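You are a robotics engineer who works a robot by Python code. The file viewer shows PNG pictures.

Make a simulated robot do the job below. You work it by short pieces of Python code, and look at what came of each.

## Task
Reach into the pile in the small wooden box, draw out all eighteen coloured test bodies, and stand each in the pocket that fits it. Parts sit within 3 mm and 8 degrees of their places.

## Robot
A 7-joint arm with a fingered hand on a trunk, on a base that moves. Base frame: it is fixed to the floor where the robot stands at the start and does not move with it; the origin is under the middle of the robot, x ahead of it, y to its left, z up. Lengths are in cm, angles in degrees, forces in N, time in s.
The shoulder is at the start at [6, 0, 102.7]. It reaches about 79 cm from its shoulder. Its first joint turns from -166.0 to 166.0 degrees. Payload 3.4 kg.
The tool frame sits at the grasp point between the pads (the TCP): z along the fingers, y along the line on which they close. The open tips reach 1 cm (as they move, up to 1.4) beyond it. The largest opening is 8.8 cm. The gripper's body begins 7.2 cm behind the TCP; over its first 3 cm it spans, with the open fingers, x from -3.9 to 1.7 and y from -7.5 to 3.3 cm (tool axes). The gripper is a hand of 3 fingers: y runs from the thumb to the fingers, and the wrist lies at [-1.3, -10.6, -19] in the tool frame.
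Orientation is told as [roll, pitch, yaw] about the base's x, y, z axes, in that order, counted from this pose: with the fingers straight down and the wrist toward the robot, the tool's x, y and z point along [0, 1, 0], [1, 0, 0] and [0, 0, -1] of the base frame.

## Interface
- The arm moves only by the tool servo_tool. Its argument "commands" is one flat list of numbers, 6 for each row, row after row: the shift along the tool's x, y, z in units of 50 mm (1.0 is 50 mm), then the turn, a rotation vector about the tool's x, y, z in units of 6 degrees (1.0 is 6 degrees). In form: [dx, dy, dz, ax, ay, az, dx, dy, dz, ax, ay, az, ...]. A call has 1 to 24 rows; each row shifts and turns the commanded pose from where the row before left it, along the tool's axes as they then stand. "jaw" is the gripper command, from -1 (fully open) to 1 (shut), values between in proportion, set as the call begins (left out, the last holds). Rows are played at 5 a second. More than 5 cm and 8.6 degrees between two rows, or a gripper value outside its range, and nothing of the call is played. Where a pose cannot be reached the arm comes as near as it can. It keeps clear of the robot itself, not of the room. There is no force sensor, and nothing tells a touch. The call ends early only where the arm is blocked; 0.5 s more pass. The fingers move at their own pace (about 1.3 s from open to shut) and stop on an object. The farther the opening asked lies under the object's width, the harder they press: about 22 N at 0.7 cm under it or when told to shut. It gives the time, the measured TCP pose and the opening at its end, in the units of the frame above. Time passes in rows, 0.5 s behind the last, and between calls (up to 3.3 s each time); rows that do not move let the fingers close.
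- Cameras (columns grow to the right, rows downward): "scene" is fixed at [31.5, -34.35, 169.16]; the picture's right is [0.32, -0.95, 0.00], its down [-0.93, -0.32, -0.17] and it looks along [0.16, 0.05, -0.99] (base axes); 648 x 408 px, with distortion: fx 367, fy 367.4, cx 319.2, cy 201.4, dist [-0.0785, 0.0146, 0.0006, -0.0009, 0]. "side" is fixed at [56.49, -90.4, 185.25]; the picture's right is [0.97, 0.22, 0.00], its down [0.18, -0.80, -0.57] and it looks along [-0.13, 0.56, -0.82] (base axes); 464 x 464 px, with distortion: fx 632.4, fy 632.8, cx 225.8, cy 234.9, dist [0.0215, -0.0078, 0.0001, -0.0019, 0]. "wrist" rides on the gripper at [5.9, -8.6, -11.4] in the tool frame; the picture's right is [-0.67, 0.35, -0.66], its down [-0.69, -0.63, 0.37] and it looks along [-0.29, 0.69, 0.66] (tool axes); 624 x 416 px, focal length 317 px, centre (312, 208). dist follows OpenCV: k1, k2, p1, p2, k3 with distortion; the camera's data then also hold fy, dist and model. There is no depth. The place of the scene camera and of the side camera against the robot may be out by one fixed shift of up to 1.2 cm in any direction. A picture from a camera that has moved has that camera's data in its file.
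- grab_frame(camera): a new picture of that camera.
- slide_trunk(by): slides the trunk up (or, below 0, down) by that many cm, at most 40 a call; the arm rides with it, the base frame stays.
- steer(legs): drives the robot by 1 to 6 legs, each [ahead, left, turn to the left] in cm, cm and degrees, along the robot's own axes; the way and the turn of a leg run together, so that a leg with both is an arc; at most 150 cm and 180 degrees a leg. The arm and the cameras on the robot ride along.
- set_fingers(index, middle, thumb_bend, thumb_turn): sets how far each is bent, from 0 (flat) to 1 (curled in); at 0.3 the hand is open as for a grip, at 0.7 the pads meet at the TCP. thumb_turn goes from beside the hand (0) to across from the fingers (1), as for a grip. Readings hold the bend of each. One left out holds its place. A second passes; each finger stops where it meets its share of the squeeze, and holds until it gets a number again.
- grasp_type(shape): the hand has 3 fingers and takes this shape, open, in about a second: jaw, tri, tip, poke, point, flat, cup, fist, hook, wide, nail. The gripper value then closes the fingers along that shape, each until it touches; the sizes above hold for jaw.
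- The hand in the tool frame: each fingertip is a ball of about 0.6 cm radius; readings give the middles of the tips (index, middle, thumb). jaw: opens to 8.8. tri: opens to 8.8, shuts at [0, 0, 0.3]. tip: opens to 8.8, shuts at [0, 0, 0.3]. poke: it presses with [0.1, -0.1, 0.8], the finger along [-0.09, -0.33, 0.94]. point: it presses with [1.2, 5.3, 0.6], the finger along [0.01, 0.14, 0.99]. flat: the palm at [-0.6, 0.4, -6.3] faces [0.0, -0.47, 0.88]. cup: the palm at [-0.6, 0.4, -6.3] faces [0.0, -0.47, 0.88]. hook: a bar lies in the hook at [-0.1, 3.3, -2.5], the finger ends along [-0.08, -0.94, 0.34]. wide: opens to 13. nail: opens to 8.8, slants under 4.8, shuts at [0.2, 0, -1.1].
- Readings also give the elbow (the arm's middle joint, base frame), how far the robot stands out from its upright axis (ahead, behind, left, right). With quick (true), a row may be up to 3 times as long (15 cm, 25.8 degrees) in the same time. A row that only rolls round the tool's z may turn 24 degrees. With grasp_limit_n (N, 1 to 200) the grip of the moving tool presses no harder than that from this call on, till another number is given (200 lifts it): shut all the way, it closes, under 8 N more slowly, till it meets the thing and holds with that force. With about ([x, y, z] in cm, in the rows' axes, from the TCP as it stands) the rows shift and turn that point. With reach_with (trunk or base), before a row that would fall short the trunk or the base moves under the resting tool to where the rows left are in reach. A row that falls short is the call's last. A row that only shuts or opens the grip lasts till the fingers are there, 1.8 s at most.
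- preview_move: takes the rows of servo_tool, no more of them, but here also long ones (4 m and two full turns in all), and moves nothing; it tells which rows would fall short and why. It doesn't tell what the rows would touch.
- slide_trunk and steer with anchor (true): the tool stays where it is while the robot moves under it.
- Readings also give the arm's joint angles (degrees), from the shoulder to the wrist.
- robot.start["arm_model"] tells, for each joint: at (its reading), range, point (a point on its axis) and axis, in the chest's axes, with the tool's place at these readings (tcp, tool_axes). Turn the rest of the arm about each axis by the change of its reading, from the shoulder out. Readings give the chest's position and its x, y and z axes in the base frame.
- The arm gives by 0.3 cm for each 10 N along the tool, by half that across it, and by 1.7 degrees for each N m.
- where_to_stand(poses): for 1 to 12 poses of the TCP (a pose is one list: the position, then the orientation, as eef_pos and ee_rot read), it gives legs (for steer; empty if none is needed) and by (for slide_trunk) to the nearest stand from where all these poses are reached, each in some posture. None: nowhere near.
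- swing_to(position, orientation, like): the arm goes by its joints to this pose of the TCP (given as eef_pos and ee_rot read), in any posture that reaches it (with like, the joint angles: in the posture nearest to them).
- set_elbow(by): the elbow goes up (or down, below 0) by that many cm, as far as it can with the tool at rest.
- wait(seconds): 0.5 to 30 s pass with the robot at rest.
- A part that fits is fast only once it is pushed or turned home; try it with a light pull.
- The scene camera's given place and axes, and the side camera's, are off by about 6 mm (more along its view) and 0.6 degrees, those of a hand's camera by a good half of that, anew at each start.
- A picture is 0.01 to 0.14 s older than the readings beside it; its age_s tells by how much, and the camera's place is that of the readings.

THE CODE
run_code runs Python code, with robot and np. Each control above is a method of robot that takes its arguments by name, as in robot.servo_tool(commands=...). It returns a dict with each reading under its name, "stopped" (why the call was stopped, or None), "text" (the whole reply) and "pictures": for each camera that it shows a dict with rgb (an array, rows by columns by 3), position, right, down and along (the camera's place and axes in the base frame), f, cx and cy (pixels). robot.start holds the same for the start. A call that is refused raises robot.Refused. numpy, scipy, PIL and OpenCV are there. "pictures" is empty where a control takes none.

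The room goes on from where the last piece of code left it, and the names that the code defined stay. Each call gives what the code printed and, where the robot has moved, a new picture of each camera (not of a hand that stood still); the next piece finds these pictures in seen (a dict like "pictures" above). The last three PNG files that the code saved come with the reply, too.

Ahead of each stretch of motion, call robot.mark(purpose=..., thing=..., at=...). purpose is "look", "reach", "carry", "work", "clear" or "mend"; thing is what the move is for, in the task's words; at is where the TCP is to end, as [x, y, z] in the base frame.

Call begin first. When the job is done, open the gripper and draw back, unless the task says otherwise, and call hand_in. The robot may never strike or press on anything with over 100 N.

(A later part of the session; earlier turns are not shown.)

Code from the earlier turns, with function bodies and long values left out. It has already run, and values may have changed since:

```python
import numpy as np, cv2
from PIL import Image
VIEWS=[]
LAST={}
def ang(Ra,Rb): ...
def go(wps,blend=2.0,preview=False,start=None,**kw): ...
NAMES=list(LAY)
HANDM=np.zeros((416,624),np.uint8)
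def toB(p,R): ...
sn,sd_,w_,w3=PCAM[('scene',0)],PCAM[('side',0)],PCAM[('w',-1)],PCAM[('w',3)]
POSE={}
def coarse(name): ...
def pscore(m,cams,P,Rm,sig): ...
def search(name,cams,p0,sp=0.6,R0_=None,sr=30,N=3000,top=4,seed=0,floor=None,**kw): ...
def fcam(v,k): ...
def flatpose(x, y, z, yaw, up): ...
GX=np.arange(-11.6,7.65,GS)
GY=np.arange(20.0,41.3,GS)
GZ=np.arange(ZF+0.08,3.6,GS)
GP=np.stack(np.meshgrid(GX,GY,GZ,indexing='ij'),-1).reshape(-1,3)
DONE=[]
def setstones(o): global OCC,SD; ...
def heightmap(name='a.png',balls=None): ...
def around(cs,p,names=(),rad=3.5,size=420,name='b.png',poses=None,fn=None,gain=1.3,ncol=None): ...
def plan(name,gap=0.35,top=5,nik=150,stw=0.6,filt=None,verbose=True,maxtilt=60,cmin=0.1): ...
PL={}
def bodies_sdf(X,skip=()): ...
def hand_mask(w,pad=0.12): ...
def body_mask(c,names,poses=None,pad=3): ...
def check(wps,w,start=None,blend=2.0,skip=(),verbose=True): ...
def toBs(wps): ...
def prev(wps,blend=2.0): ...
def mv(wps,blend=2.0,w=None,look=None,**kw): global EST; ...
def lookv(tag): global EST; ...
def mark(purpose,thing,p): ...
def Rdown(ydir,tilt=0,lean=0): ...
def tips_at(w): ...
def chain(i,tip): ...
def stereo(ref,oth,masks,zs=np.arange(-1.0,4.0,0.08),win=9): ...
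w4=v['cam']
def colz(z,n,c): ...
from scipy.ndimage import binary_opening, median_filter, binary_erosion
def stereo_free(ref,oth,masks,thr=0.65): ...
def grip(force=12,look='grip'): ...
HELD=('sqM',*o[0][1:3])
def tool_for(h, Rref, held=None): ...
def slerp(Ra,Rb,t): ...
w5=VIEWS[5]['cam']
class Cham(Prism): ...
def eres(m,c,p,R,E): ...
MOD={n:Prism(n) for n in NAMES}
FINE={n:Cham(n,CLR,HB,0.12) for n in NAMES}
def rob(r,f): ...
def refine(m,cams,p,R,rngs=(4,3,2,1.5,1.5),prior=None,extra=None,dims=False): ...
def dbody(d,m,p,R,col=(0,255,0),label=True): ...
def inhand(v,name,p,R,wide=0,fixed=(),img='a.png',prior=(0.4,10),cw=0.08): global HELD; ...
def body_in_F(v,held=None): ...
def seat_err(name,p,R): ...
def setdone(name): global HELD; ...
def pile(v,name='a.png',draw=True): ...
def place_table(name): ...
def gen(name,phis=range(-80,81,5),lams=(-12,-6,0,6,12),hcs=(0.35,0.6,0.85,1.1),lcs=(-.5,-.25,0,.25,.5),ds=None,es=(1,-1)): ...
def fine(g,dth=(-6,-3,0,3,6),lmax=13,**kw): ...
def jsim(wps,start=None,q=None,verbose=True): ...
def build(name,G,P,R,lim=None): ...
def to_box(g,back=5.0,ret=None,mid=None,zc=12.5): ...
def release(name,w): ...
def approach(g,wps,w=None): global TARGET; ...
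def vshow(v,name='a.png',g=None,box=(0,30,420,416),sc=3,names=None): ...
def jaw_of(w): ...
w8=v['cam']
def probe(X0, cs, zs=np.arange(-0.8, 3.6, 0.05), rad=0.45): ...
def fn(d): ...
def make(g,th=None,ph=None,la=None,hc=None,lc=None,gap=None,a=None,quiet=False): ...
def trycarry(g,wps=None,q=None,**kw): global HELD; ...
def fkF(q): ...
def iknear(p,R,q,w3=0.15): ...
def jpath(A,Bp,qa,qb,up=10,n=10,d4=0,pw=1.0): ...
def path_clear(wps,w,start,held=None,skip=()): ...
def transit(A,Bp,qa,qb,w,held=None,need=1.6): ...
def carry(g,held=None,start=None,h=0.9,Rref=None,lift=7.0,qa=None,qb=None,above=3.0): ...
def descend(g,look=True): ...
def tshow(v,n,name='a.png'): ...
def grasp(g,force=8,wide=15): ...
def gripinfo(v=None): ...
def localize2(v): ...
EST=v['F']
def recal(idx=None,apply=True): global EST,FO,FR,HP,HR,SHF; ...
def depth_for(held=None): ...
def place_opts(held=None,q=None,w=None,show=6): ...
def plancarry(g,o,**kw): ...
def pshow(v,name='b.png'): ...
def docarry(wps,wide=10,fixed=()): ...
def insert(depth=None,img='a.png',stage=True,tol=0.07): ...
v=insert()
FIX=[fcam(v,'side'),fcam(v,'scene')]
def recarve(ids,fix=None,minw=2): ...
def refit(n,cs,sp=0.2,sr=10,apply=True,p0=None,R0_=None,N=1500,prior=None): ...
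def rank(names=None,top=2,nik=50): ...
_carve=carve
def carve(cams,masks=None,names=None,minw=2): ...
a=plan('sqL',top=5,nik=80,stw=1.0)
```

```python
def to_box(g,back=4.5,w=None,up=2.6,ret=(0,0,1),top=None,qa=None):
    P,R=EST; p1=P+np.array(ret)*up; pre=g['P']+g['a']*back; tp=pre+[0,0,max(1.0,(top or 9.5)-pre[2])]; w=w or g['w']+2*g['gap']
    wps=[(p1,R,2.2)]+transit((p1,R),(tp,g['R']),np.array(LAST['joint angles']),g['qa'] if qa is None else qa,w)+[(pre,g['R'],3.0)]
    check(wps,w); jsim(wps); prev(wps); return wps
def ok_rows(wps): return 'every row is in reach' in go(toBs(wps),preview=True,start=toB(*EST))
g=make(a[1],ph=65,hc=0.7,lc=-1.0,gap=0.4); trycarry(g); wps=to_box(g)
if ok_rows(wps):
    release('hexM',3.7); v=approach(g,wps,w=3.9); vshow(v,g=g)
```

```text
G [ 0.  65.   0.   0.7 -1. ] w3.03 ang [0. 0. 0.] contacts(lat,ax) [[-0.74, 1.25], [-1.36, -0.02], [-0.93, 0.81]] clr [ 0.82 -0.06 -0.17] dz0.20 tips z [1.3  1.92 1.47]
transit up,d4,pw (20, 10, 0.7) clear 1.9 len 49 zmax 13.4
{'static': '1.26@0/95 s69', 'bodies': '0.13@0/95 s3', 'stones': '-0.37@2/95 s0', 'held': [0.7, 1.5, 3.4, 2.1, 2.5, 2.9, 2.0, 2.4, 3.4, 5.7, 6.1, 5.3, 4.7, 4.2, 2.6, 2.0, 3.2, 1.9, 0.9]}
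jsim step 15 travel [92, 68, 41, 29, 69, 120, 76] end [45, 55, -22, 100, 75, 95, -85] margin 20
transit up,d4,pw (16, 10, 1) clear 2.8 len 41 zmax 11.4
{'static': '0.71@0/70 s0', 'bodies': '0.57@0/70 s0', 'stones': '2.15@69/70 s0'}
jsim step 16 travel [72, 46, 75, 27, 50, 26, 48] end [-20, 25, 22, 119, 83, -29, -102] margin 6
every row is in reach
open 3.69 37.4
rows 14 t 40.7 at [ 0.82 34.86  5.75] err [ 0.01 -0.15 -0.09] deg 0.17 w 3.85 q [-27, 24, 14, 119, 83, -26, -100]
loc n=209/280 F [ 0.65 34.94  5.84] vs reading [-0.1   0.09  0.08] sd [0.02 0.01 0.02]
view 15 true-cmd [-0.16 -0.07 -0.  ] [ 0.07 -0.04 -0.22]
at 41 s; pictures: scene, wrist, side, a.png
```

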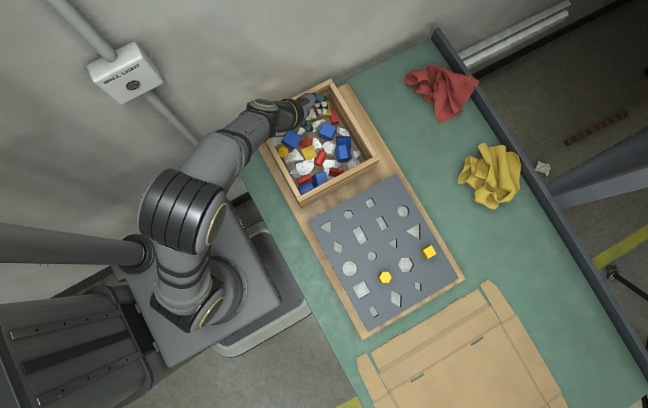

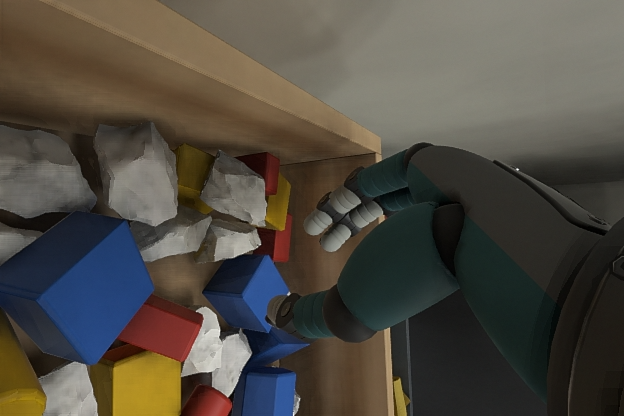

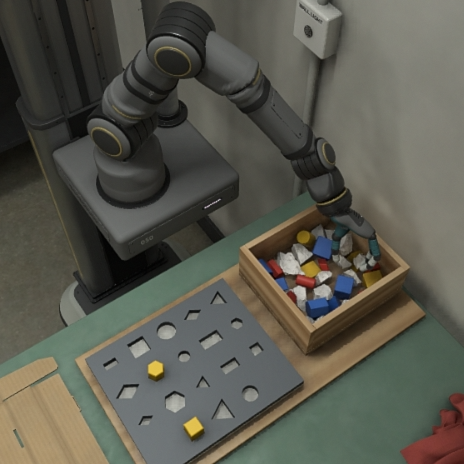

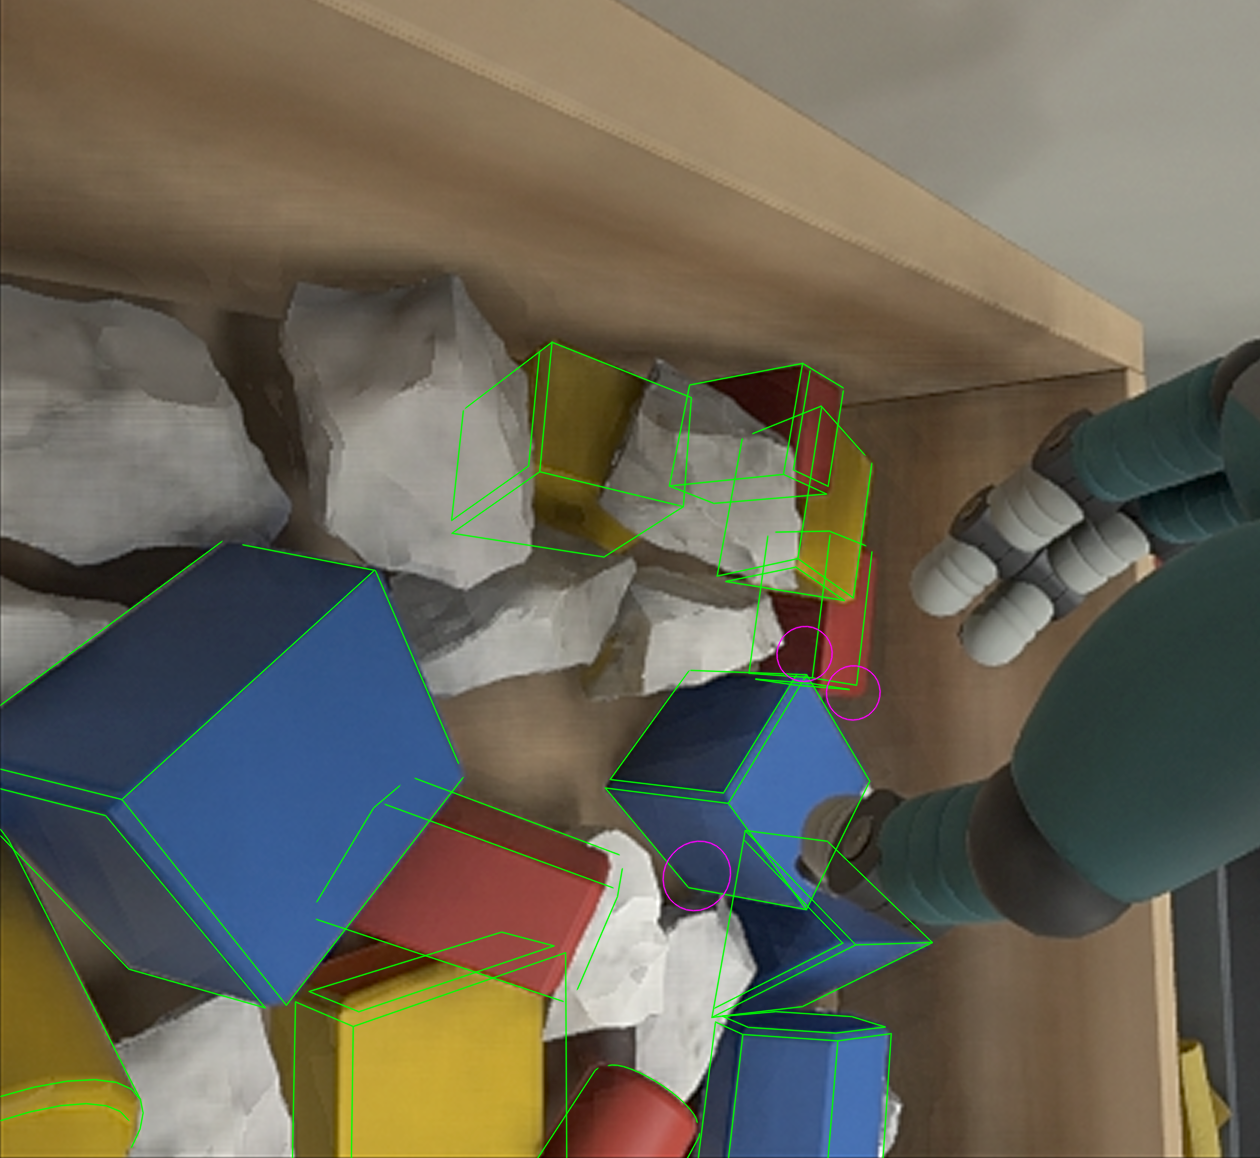

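```python
w15=v['cam']; F2=[fcam(v,'side'),fcam(v,'scene')]
for n in('sqL','triM','sqS','recS','rhM','recL','triL'):
    p,R,sc=refine(MOD[n],[w15,w5,w4,w3]+FIX,*POSE[n],rngs=(2.5,1.5,1.2),prior=(0.15,3)); print(n,p-POSE[n][0],'%.1f'%ang(R,POSE[n][1]),sc[:4],'zmin %.2f'%(FINE[n].V@R[2]+p[2]).min()); POSE[n]=(p,R)
refit('rhS',[w15]+F2,0.2,10); refit('recM',[w15]+F2,0.3,20,N=3000)
w15.poses={n:POSE[n] for n in POSE if n not in DONE}; recarve([3,4,5,8,15],F2)
for ph,hc,lc,a_ in((65,.7,-1,g['a']),(65,.7,-1,[0,0,1]),(65,.55,-1.05,[0,0,1]),(68,.55,-1.05,[0,0,1]),(68,.55,-1.05,g['a'])): make(g,ph=ph,hc=hc,lc=lc,a=a_)
vshow(v,g=g); heightmap('b.png')
```

```text
sqL [-0.  0. -0.] 0.1 [(223, 275), (95, 173), (144, 173), (164, 269)] zmin -1.01
triM [-0.03 -0.03  0.04] 0.4 [(92, 244), (38, 250), (56, 173), (145, 173)] zmin -1.01
sqS [-0.14 -0.13  0.27] 2.7 [(66, 189), (67, 195), (90, 193), (81, 193)] zmin -1.05
recS [ 0.03  0.   -0.05] 1.9 [(78, 191), (0, 189), (0, 193), (80, 130)] zmin -1.22
rhM [ 0.01 -0.02 -0.  ] 3.0 [(51, 209), (2, 205), (54, 205), (55, 205)] zmin -1.11
recL [0.01 0.   0.01] 0.2 [(183, 240), (143, 267), (168, 269), (130, 269)] zmin -0.99
triL [ 0.01  0.01 -0.03] 0.4 [(142, 297), (4, 4), (22, 35), (140, 202)] zmin -0.98
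rhS 26.7 at [-3.58 32.92  0.58] moved [ 0.01  0.02 -0.25] axis [-0.56  0.46 -0.69] [(75, 121), (81, 179), (107, 129)] zmin -1.08
recM 12.8 at [-4.34 29.68  0.42] moved [-0.28 -0.21  0.21] axis [ 0.21  0.96 -0.2 ] [(71, 152), (29, 225), (52, 225)] zmin -1.21
G [ 0.  65.   0.   0.7 -1. ] w3.03 ang [0. 0. 0.] contacts(lat,ax) [[-0.74, 1.25], [-1.36, -0.02], [-0.93, 0.81]] clr [ 0.83 -0.11 -0.07] dz0.20 tips z [1.31 1.92 1.46]
G [ 0.  65.   0.   0.7 -1. ] w3.03 ang [0. 0. 0.] contacts(lat,ax) [[-0.74, 1.25], [-1.36, -0.02], [-0.93, 0.81]] clr [ 0.83 -0.11 -0.07] dz0.20 tips z [1.31 1.92 1.46]
G [ 0.   65.    0.    0.55 -1.05] w3.03 ang [0. 0. 0.] contacts(lat,ax) [[-0.79, 1.1], [-1.41, -0.17], [-0.98, 0.66]] clr [ 0.88 -0.    0.06] dz0.35 tips z [1.36 1.98 1.51]
G [ 0.   68.    0.    0.55 -1.05] w3.03 ang [0. 0. 0.] contacts(lat,ax) [[-0.82, 1.12], [-1.37, -0.18], [-0.98, 0.66]] clr [1.4  0.05 0.07] dz0.37 tips z [1.39 1.94 1.52]
G [ 0.   68.    0.    0.55 -1.05] w3.03 ang [0. 0. 0.] contacts(lat,ax) [[-0.82, 1.12], [-1.37, -0.18], [-0.98, 0.66]] clr [1.4  0.05 0.07] dz0.37 tips z [1.39 1.94 1.52]
at 41 s; pictures: a.png, b.png
```

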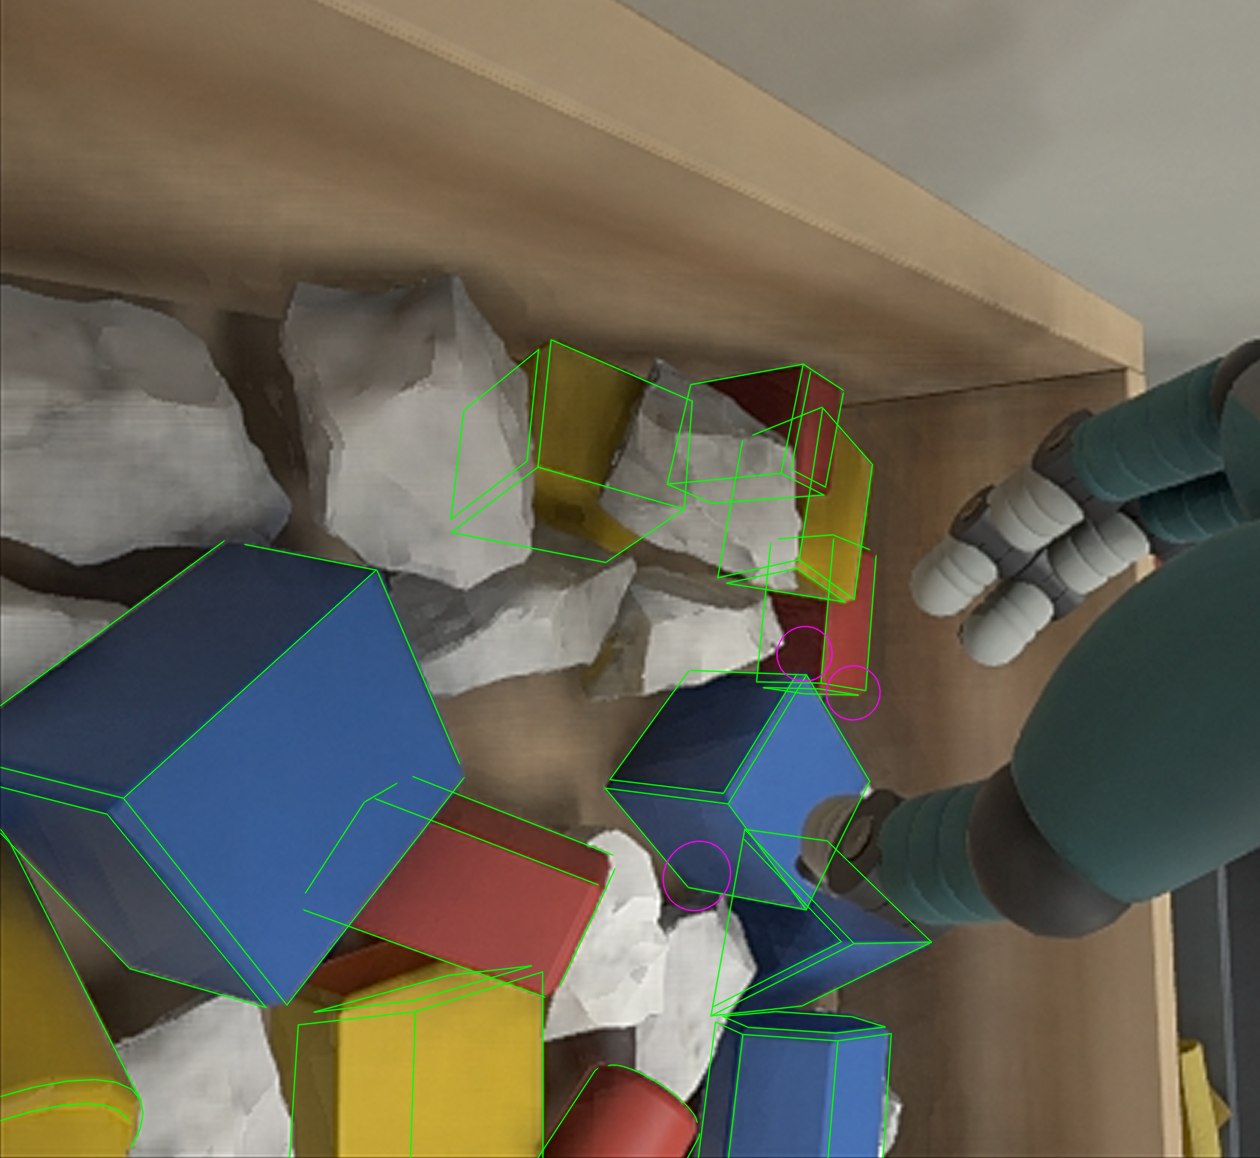

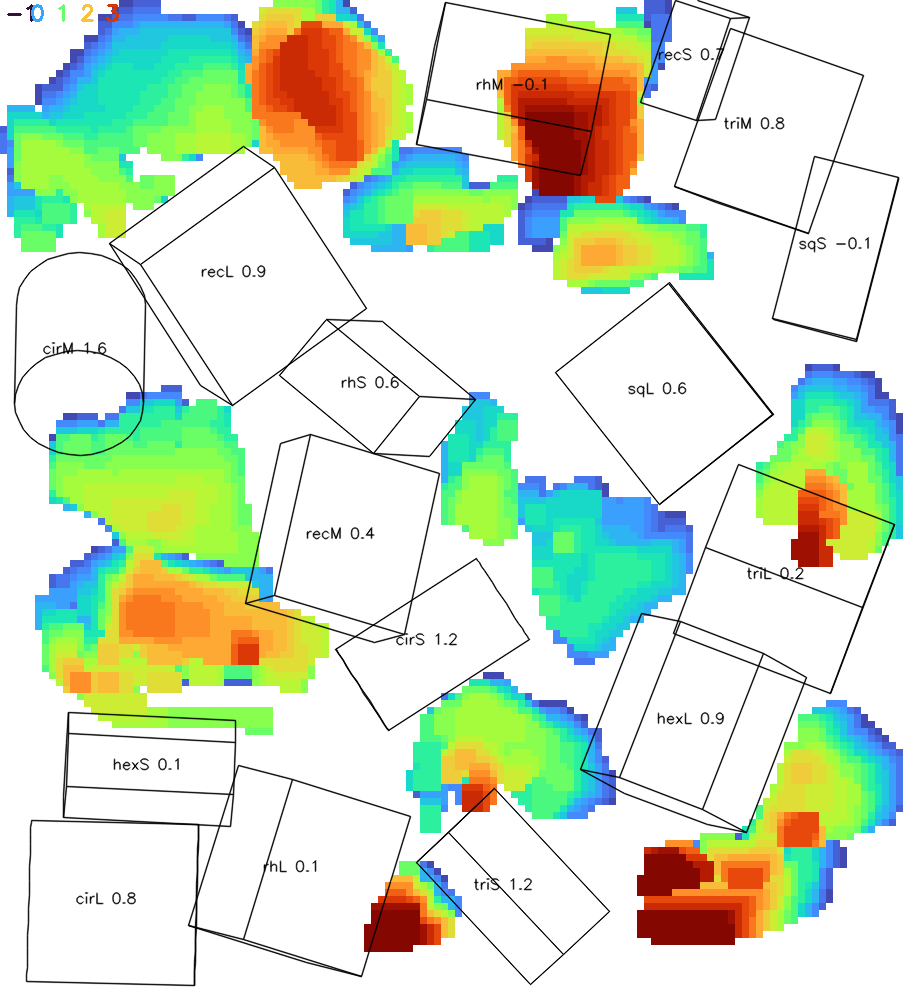

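```python
g=make(g,ph=66,hc=0.6,lc=-1.05,gap=0.41); g['P']=g['P']-g['R'][:,1]*0.1
def pick(g,force=8,wide=15,tol=0.25):
    v=descend(g)
    if np.linalg.norm(EST[0]-g['P'])>tol: print('held off, not closing'); return v
    Image.open('a.png').save('c.png'); return grasp(g,force,wide)
v=pick(g)
```

```text
G [ 0.   66.    0.    0.6  -1.05] w3.03 ang [0. 0. 0.] contacts(lat,ax) [[-0.8, 1.16], [-1.39, -0.12], [-0.98, 0.71]] clr [ 1.06 -0.01  0.03] dz0.31 tips z [1.37 1.96 1.52]
{'static': '1.36@19/20 s69', 'bodies': '0.04@19/20 s3', 'stones': '0.01@19/20 s0'}
rows 4 t 42.0 at [ 2.17 33.37  1.81] err [ 0.17 -0.01 -0.01] deg 0.46 w 3.85 q [-24, 30, 13, 118, 66, -24, -86]
loc n=161/230 F [ 2.02 33.47  1.83] vs reading [-0.14  0.03  0.02] sd [0.01 0.01 0.01]
view 16 true-cmd [0.01 0.09 0.01] [0.06 0.12 0.07]
off plan [ 0.06  0.07 -0.03] 0.2 deg
tips [[0.49, 2.52, 0.32], [-0.9, 2.45, 0.38], [0.03, -2.58, 0.27]]
grip t 43.3 w 2.8 [[0.51, 1.99, 0.32], [-0.91, 2.04, 0.24], [-0.03, -1.92, 0.23]] [0.57, 0.58, 0.57, 1.0]
loc n=164/227 F [ 2.03 33.47  1.75] vs reading [-0.09  0.1  -0.06] sd [0.01 0.01 0.01]
view 17 true-cmd [ 0.01 -0.   -0.08] [-0.02  0.05  0.03]
inhand [-0.29  0.13  1.43] shift [ 0.02  0.13 -0.02] rot [1.87 1.07 1.45] [(167, 273)] gaps [-0.32 -0.24 -0.03]
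tips in body [[1.8, -0.73, 1.27], [1.91, -1.35, 0.01], [-2.21, -0.85, 0.68]] axis in tool [ 0.91  0.04 -0.42]
at 43 s; pictures: scene, wrist, side, c.png, a.png
```

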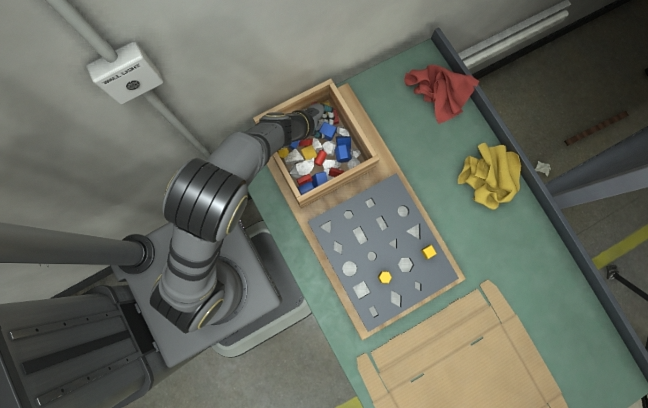

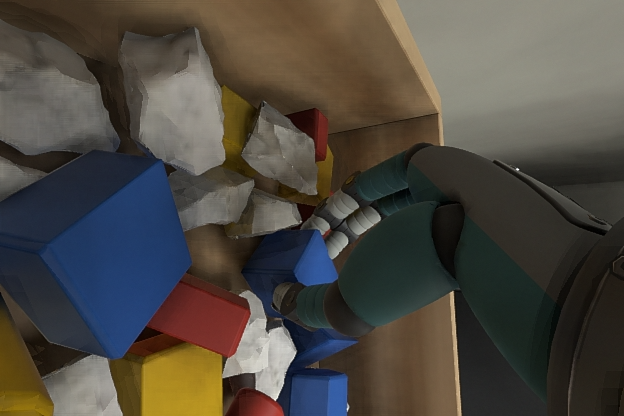

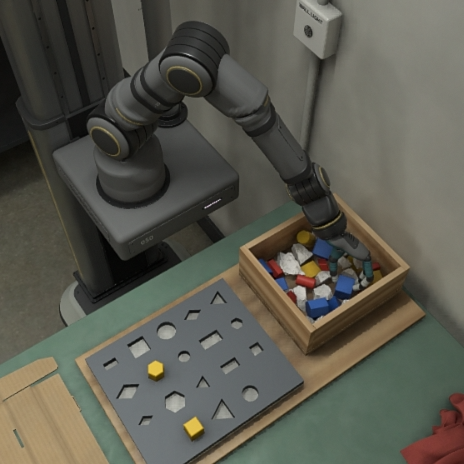

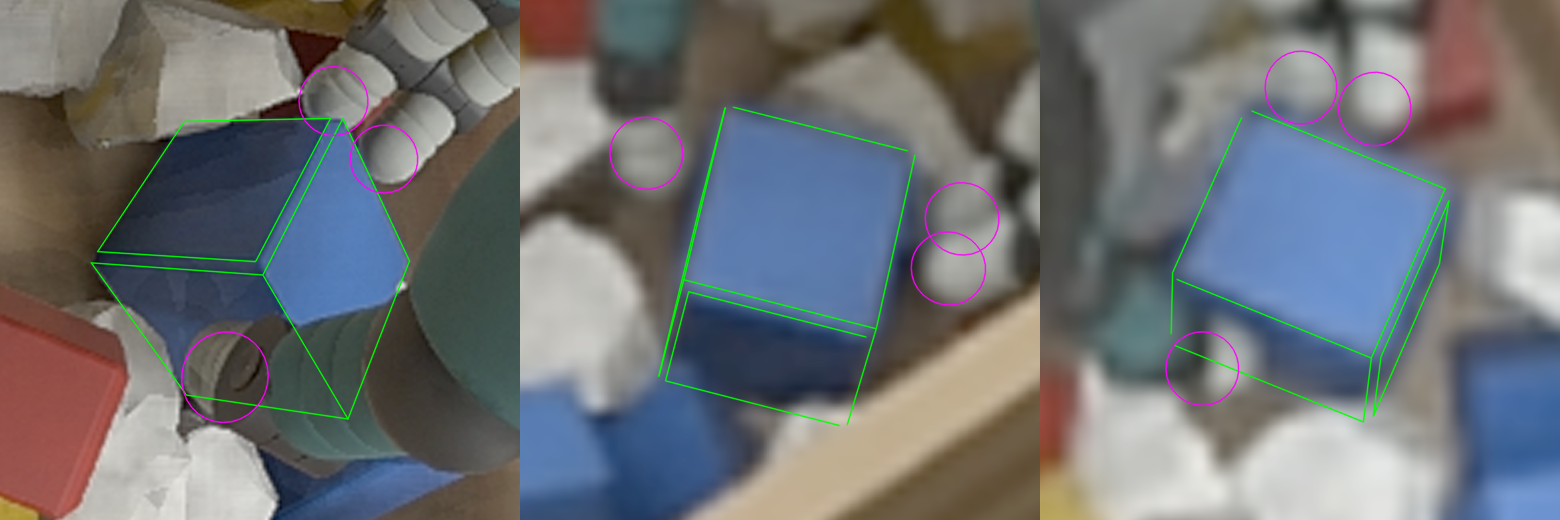

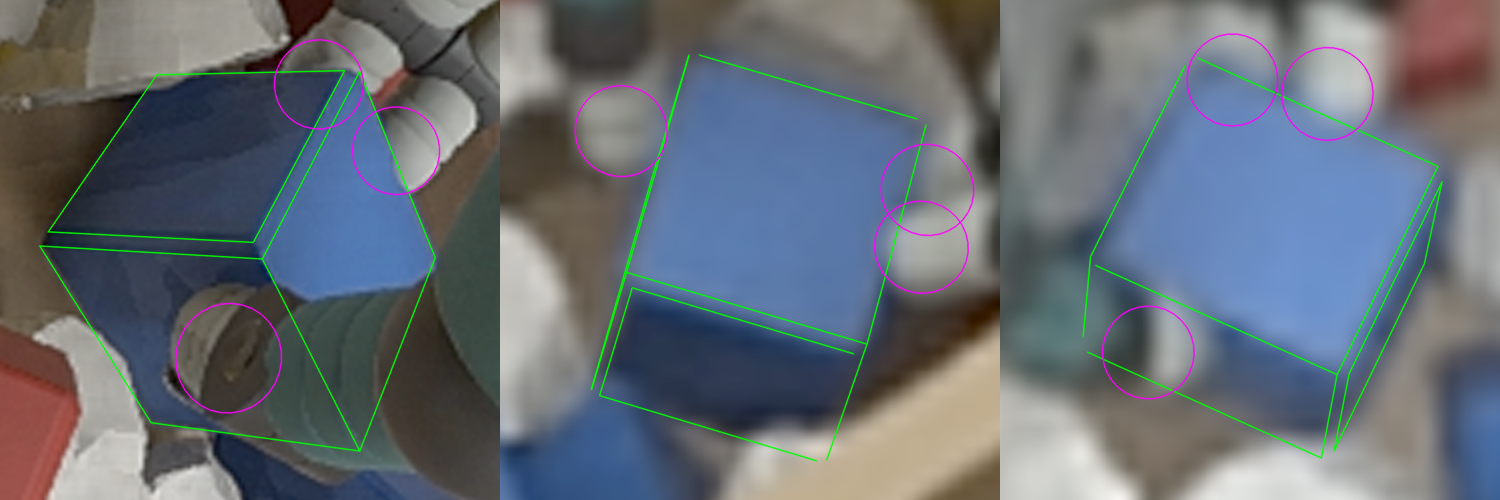

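```python
g['a']=np.array([0,0,1.]); O=place_opts(); wps=plancarry(g,O[0],lift=6.5); print(np.array([w[0] for w in wps]))
```

```text
k 0 cost 2.03 clr 0.81 (far 1.8 bodies 1.1) ydir -1 tilt 65 [64, 56, 0, 99, 63, 82, -85]
k 2 cost 3.17 clr 0.39 (far 0.8 bodies 1.5) ydir 179 tilt 65 [-3, 57, 0, 97, 138, -90, 54]
depth -1.0718963811564266
transit up,d4,pw (25, 10, 0.7) clear 1.7 len 51 zmax 16.9
{'static': '1.47@0/100 s69', 'bodies': '0.18@0/100 s3', 'stones': '0.03@0/100 s0', 'held': [0.6, 1.3, 2.5, 1.7, 4.0, 5.4, 5.8, 5.8, 6.4, 7.3, 9.0, 8.1, 7.0, 6.0, 5.2, 3.1, 2.4, 3.7, 1.9, 0.9]}
jsim step 13 travel [90, 78, 51, 29, 50, 116, 53] end [50, 54, -16, 101, 72, 92, -87] margin 22
every row is in reach
[[ 2.03 33.47  2.95]
 [ 2.03 33.47  5.25]
 [ 2.03 33.47  8.25]
 [ 4.51 29.19 14.53]
 [ 6.02 25.03 16.53]
 [ 6.89 20.82 16.9 ]
 [ 7.14 16.49 16.21]
 [ 6.64 12.04 14.82]
 [ 5.26  7.57 13.02]
 [ 2.91  3.23 11.07]
 [-0.41 -0.76  9.21]
 [-4.61 -4.2   7.66]
 [-9.52 -7.    6.55]
 [-9.52 -7.    3.55]]
at 43 s; pictures: scene, wrist, side
```

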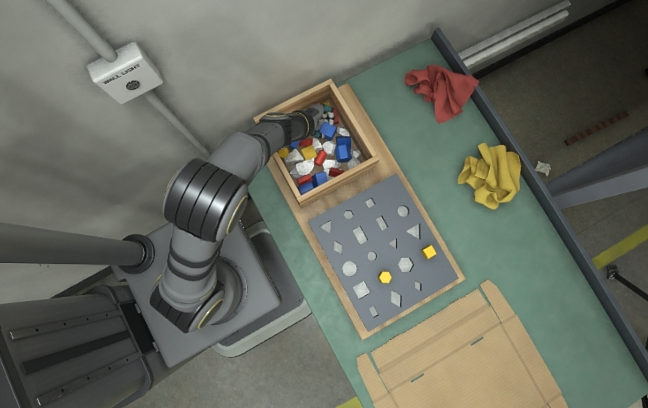

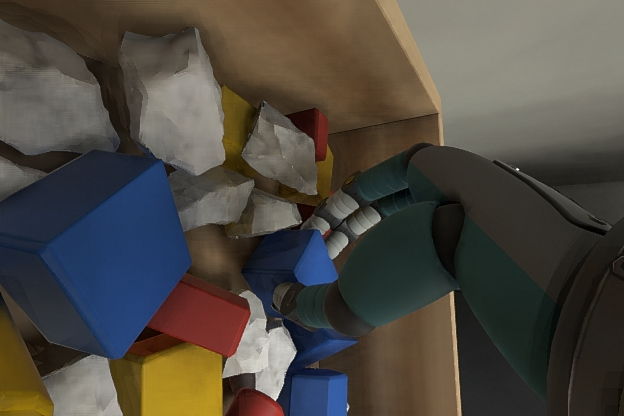

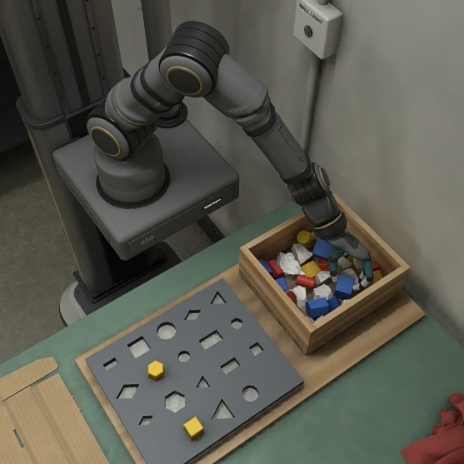

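```python
v=docarry(wps)
```

```text
rows 20 t 47.9 at [-9.12 -7.17  3.76] err [ 0.4  -0.17  0.21] deg 0.25 w 2.78 q [51, 54, -15, 100, 72, 91, -86]
loc n=515/553 F [-9.3  -7.28  3.81] vs reading [-0.13  0.    0.01] sd [0.01 0.02 0.02]
view 18 true-cmd [-0.18 -0.12  0.05] [0.07 0.08 0.04]
inhand [-0.37  0.18  1.5 ] shift [-0.08  0.05  0.07] rot [ 0.08 -1.14 -0.87] [(204, 273)] gaps [-0.37 -0.3   0.02]
tips in body [[1.75, -0.8, 1.34], [1.83, -1.39, 0.06], [-2.25, -0.87, 0.79]] axis in tool [ 0.92  0.02 -0.4 ]
sqL foot off [ 0.28 -0.3 ] foot z 1.06 tilt 1.2 yaw 0.6
at 48 s; pictures: scene, wrist, side, a.png, b.png
```

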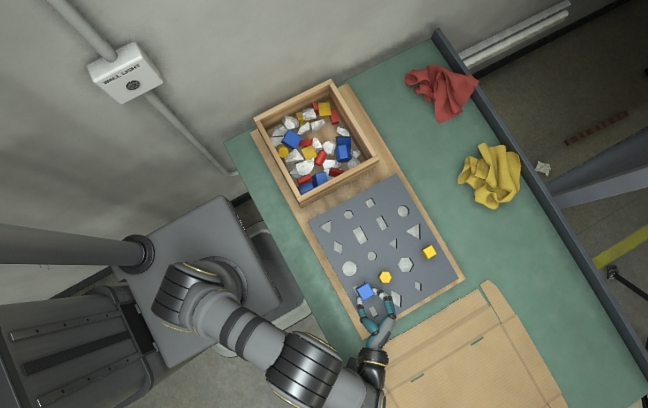

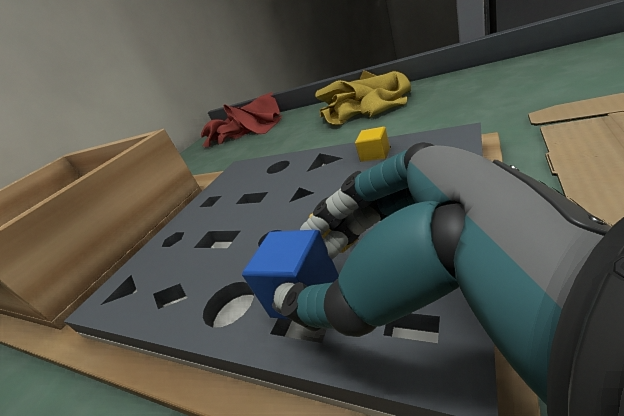

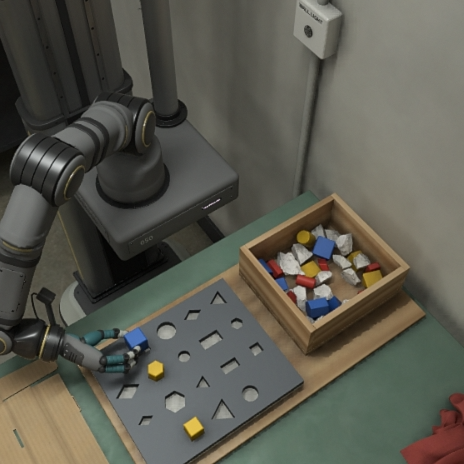

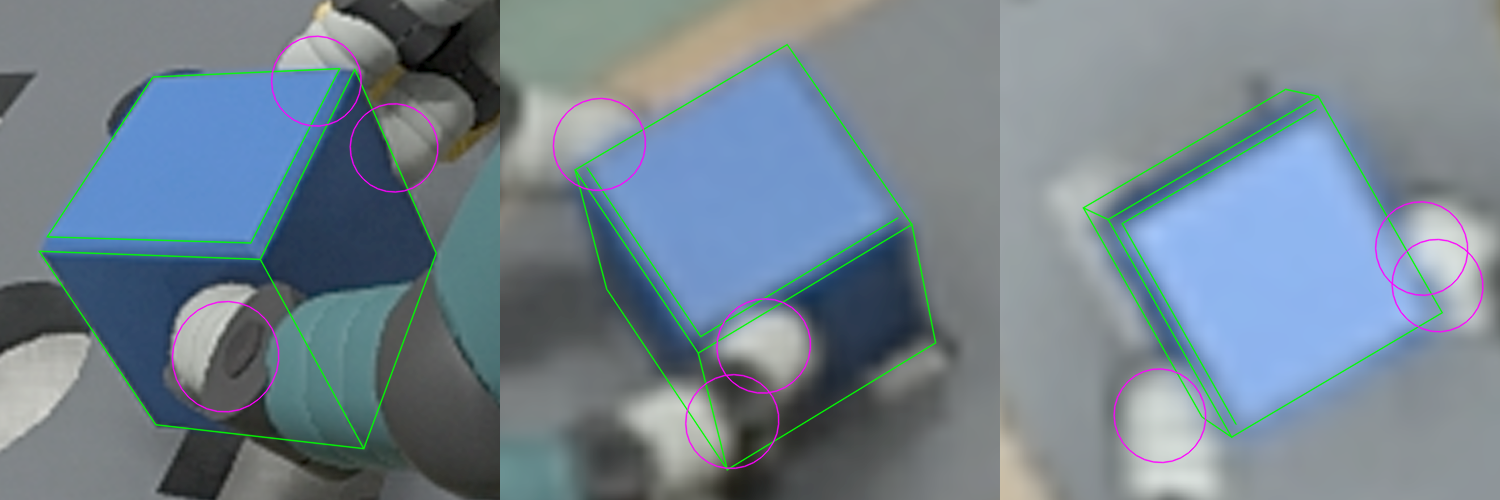

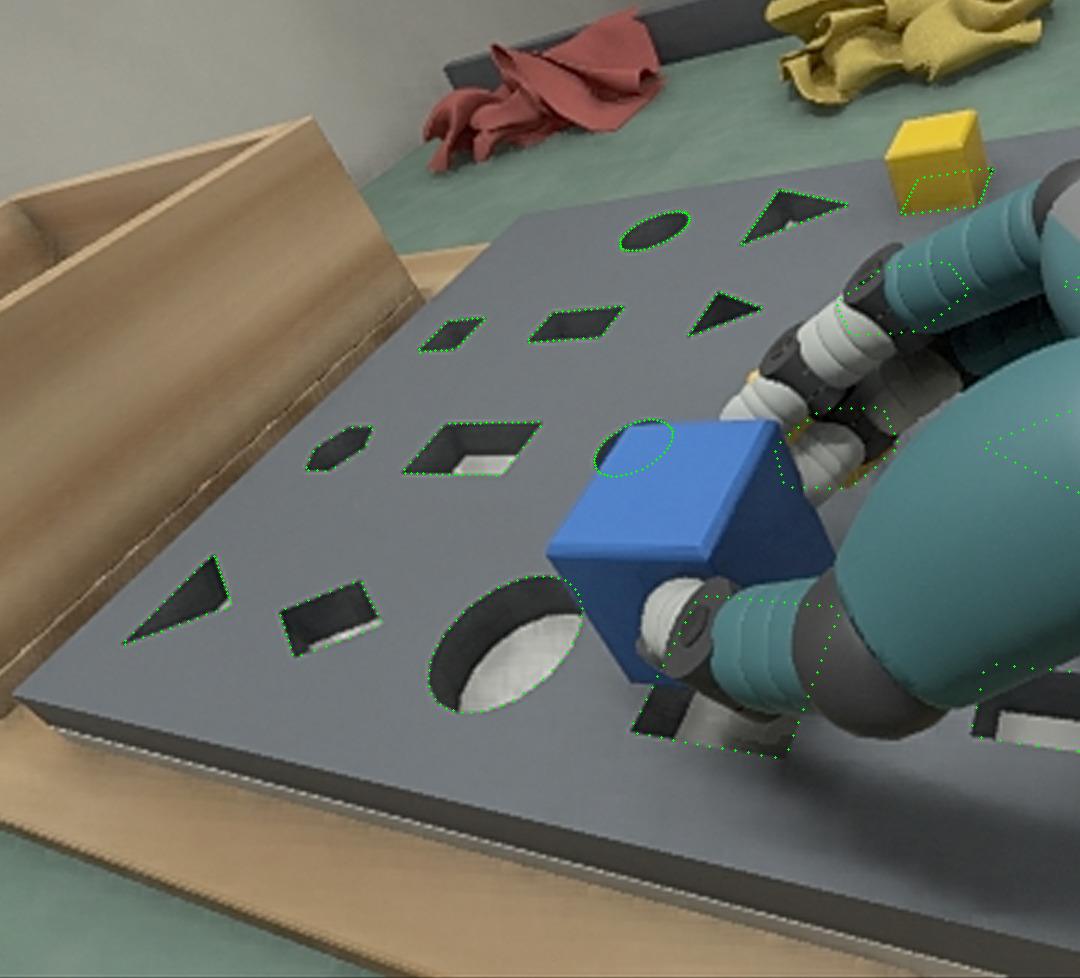

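```python
v=insert()
```

```text
corr [-0.27  0.25 -0.78] 1.4 deg
rows 2 t 49.5 at [-9.61 -7.05  2.99] err [-0.04 -0.01 -0.04] deg 0.38 w 2.78 q [51, 56, -15, 100, 72, 92, -86]
loc n=512/562 F [-9.62 -7.08  2.92] vs reading [-0.02 -0.01 -0.05] sd [0.02 0.02 0.02]
view 19 true-cmd [-0.05 -0.04 -0.11] [ 0.23 -0.07  0.04]
inhand [-0.37  0.19  1.52] shift [-0.    0.01  0.02] rot [-0.16  0.17 -0.04] [(201, 273)] gaps [-0.37 -0.31  0.03]
sqL foot off [-0.03 -0.01] foot z 0.19 tilt 0.4 yaw 0.1
{'static': '0.16@19/20 s1', 'bodies': '1.47@19/20 s3', 'stones': '29.38@5/20 s3', 'held': [0.0, -0.4, -0.8, -1.1]}
rows 4 t 50.8 at [-9.43 -6.87  1.67] err [0.15 0.18 0.05] deg 0.26 w 2.73 q [50, 58, -16, 100, 74, 91, -87]
loc n=500/576 F [-9.53 -6.92  1.58] vs reading [-0.05  0.   -0.09] sd [0.02 0.02 0.02]
view 20 true-cmd [ 0.05  0.13 -0.05] [-0.02  0.01 -0.09]
inhand [-0.38  0.18  1.5 ] shift [-0.01 -0.01 -0.02] rot [ 0.2  -0.5   0.22] [(180, 273)] gaps [-0.37 -0.3   0.03]
sqL foot off [0.04 0.1 ] foot z -1.17 tilt 0.6 yaw 0.0
at 51 s; pictures: scene, wrist, side, a.png
```

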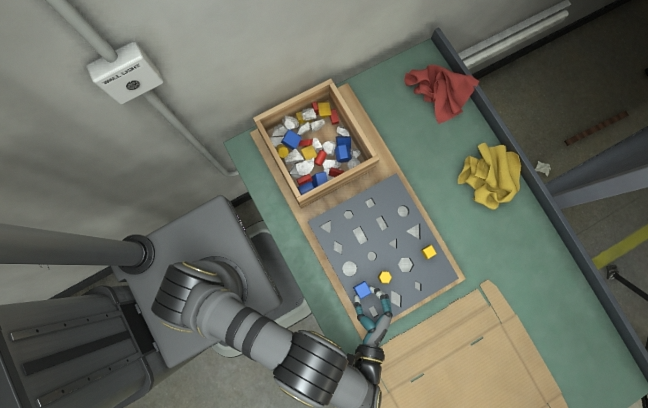

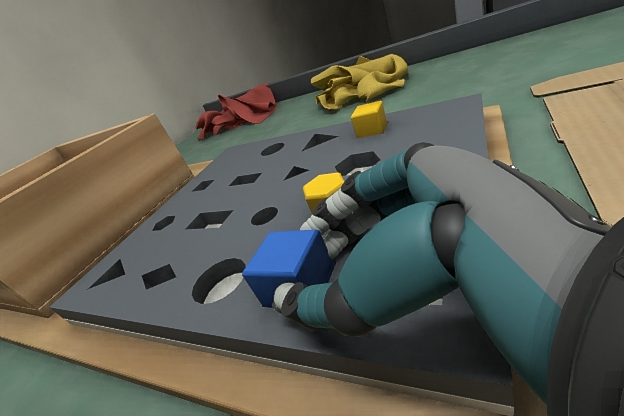

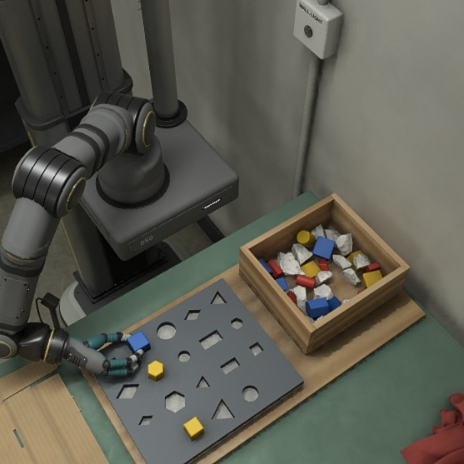

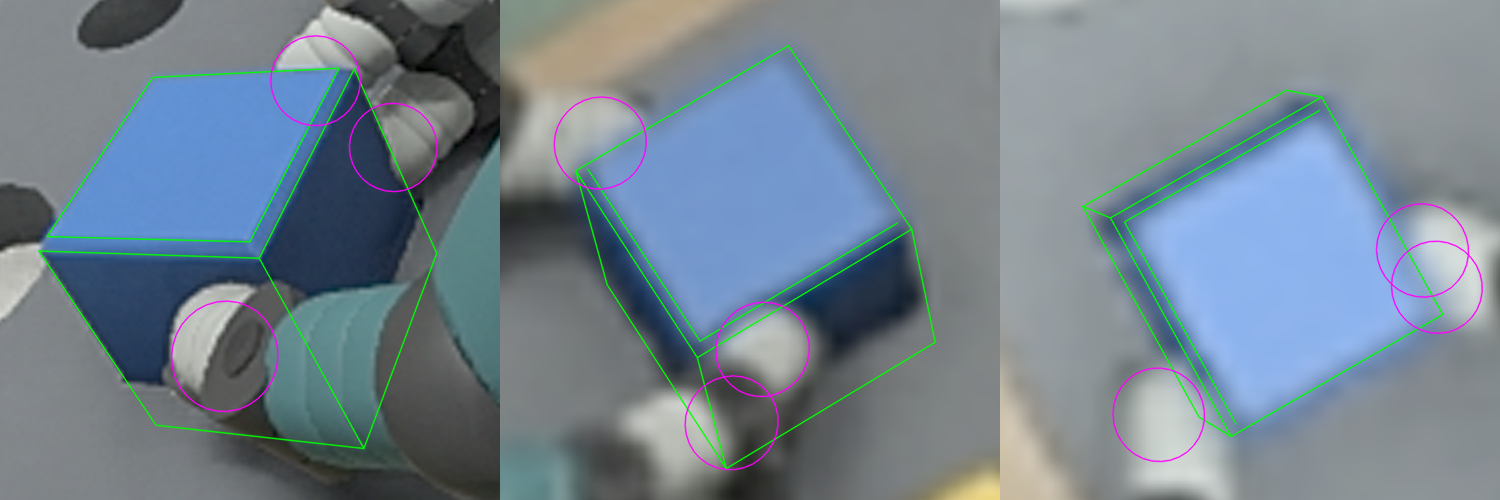

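```python
w16=VIEWS[16]['cam']; w17=VIEWS[17]['cam']; FIX=[fcam(v,'side'),fcam(v,'scene')]
for c in(w16,w17): c.poses={n:POSE[n] for n in POSE if n not in DONE}
setdone('sqL')
o=search('recM',[w15,w16]+FIX,np.array([-4.1,29.8,0.1]),0.3,N=5000,top=6,floor=-1.03,prior=(0.4,60))
for s,p,R,sc in o: print(round(s,1),p,R[:,2],R[:,0],sc,'zmin %.2f'%(FINE['recM'].V@R[2]+p[2]).min())
POSE['recM']=o[0][1:3]; refit('rhS',[w15,w16]+FIX,0.1,5)
around([w15,w16,w5]+FIX+[w3],POSE['recM'][0],['recM','rhS'],4,480,'a.png',ncol=3);
```

```text
38.2 [-4.26 29.91  0.81] [ 0.27  0.94 -0.21] [-0.59 -0.02 -0.81] [(47, 158), (60, 148), (34, 225), (70, 221)] zmin -1.08
35.5 [-4.34 29.71  0.05] [ 0.22  0.95 -0.22] [-0.02 -0.22 -0.97] [(72, 153), (77, 145), (14, 223), (25, 225)] zmin -1.18
33.8 [-4.37 29.7   0.48] [ 0.22  0.96 -0.19] [-0.39 -0.09 -0.92] [(66, 152), (67, 143), (28, 225), (55, 225)] zmin -1.14
32.8 [-4.45 29.75  0.18] [ 0.26  0.95 -0.19] [ 0.34 -0.27 -0.9 ] [(59, 153), (52, 144), (27, 221), (20, 225)] zmin -1.49
16.4 [-4.35 30.01  0.53] [ 0.85 -0.32 -0.41] [0.45 0.06 0.89] [(51, 153), (59, 143), (20, 221), (47, 221)] zmin -1.21
14.8 [-4.38 29.57 -0.05] [-0.31 -0.94  0.12] [-0.06  0.14  0.99] [(68, 152), (67, 143), (9, 221), (21, 225)] zmin -1.23
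rhS 49.0 at [-3.66 32.97  0.66] moved [-0.08  0.05  0.08] axis [-0.58  0.48 -0.66] [(79, 121), (73, 121), (94, 179), (103, 129)] zmin -0.98
at 51 s; pictures: a.png
```

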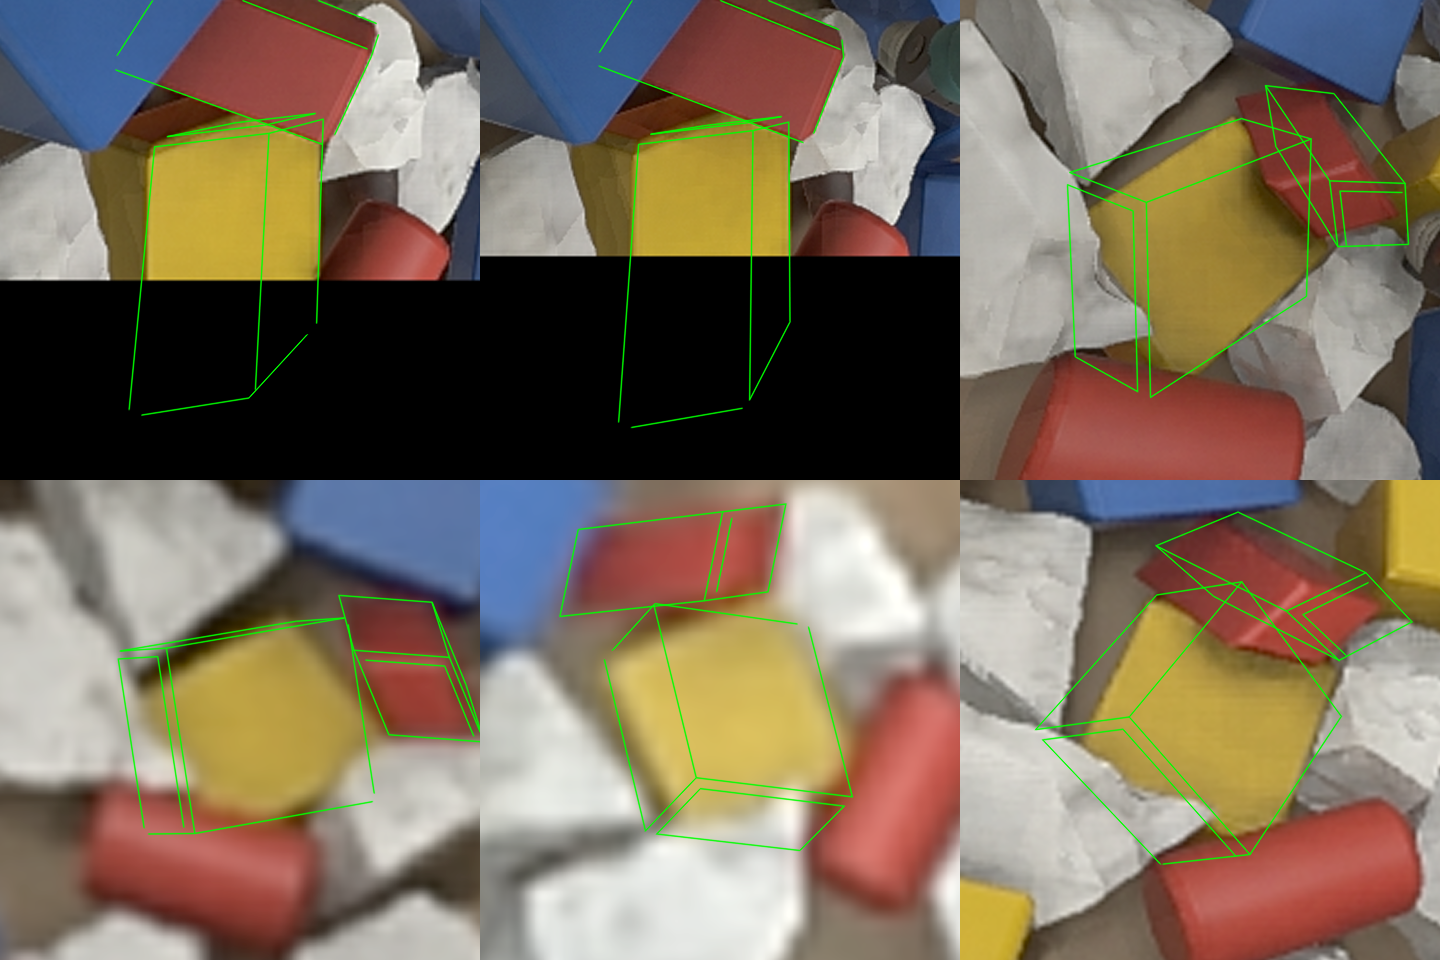

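```python
def flatfit(n,cs,up,x0,y0,yaws,z,rad=0.8):
    m=coarse(n); g_=np.arange(-rad,rad+.01,0.1); best=[]
    for yw in yaws:
        R=flatpose(0,0,0,yw,up)[1]; P=np.array([[x0+a,y0+b,z] for a in g_ for b in g_]); s=pscore(m,cs,P,np.repeat(R[None],len(P),0),0.08); best.append((s.max(),P[s.argmax()],R,yw))
    best.sort(key=lambda a:-a[0]); return best
b=flatfit('recM',[w15,w16,w5,w4,w3],0,-4.1,29.8,list(range(-20,12,3))+list(range(70,102,3)),-0.16)
for s,p,R,yw in b[:6]: print(round(s,1),p,yw)
p,R,sc=refine(MOD['recM'],[w15,w16,w5,w4,w3],b[0][1],b[0][2],rngs=(3,2,1.5),prior=(0.15,3)); print(p,R[:,2],R[:,0],sc); POSE['recM']=(p,R)
around([w15,w16,w5]+FIX+[w3],POSE['recM'][0],['recM'],4,480,'a.png',ncol=3);
```

```text
39.7 [-4.2  29.5  -0.16] 85
33.3 [-4.2  29.5  -0.16] 82
21.6 [-4.2  29.5  -0.16] 88
20.1 [-4.2  29.4  -0.16] 79
4.7 [-4.1  29.4  -0.16] 91
0.7 [-4.3  29.5  -0.16] 76
[-4.16 29.54 -0.18] [ 0.07  1.   -0.01] [-0.01  0.01  1.  ] [(62, 150), (52, 141), (29, 174), (43, 174), (47, 225)]
at 51 s; pictures: a.png
```

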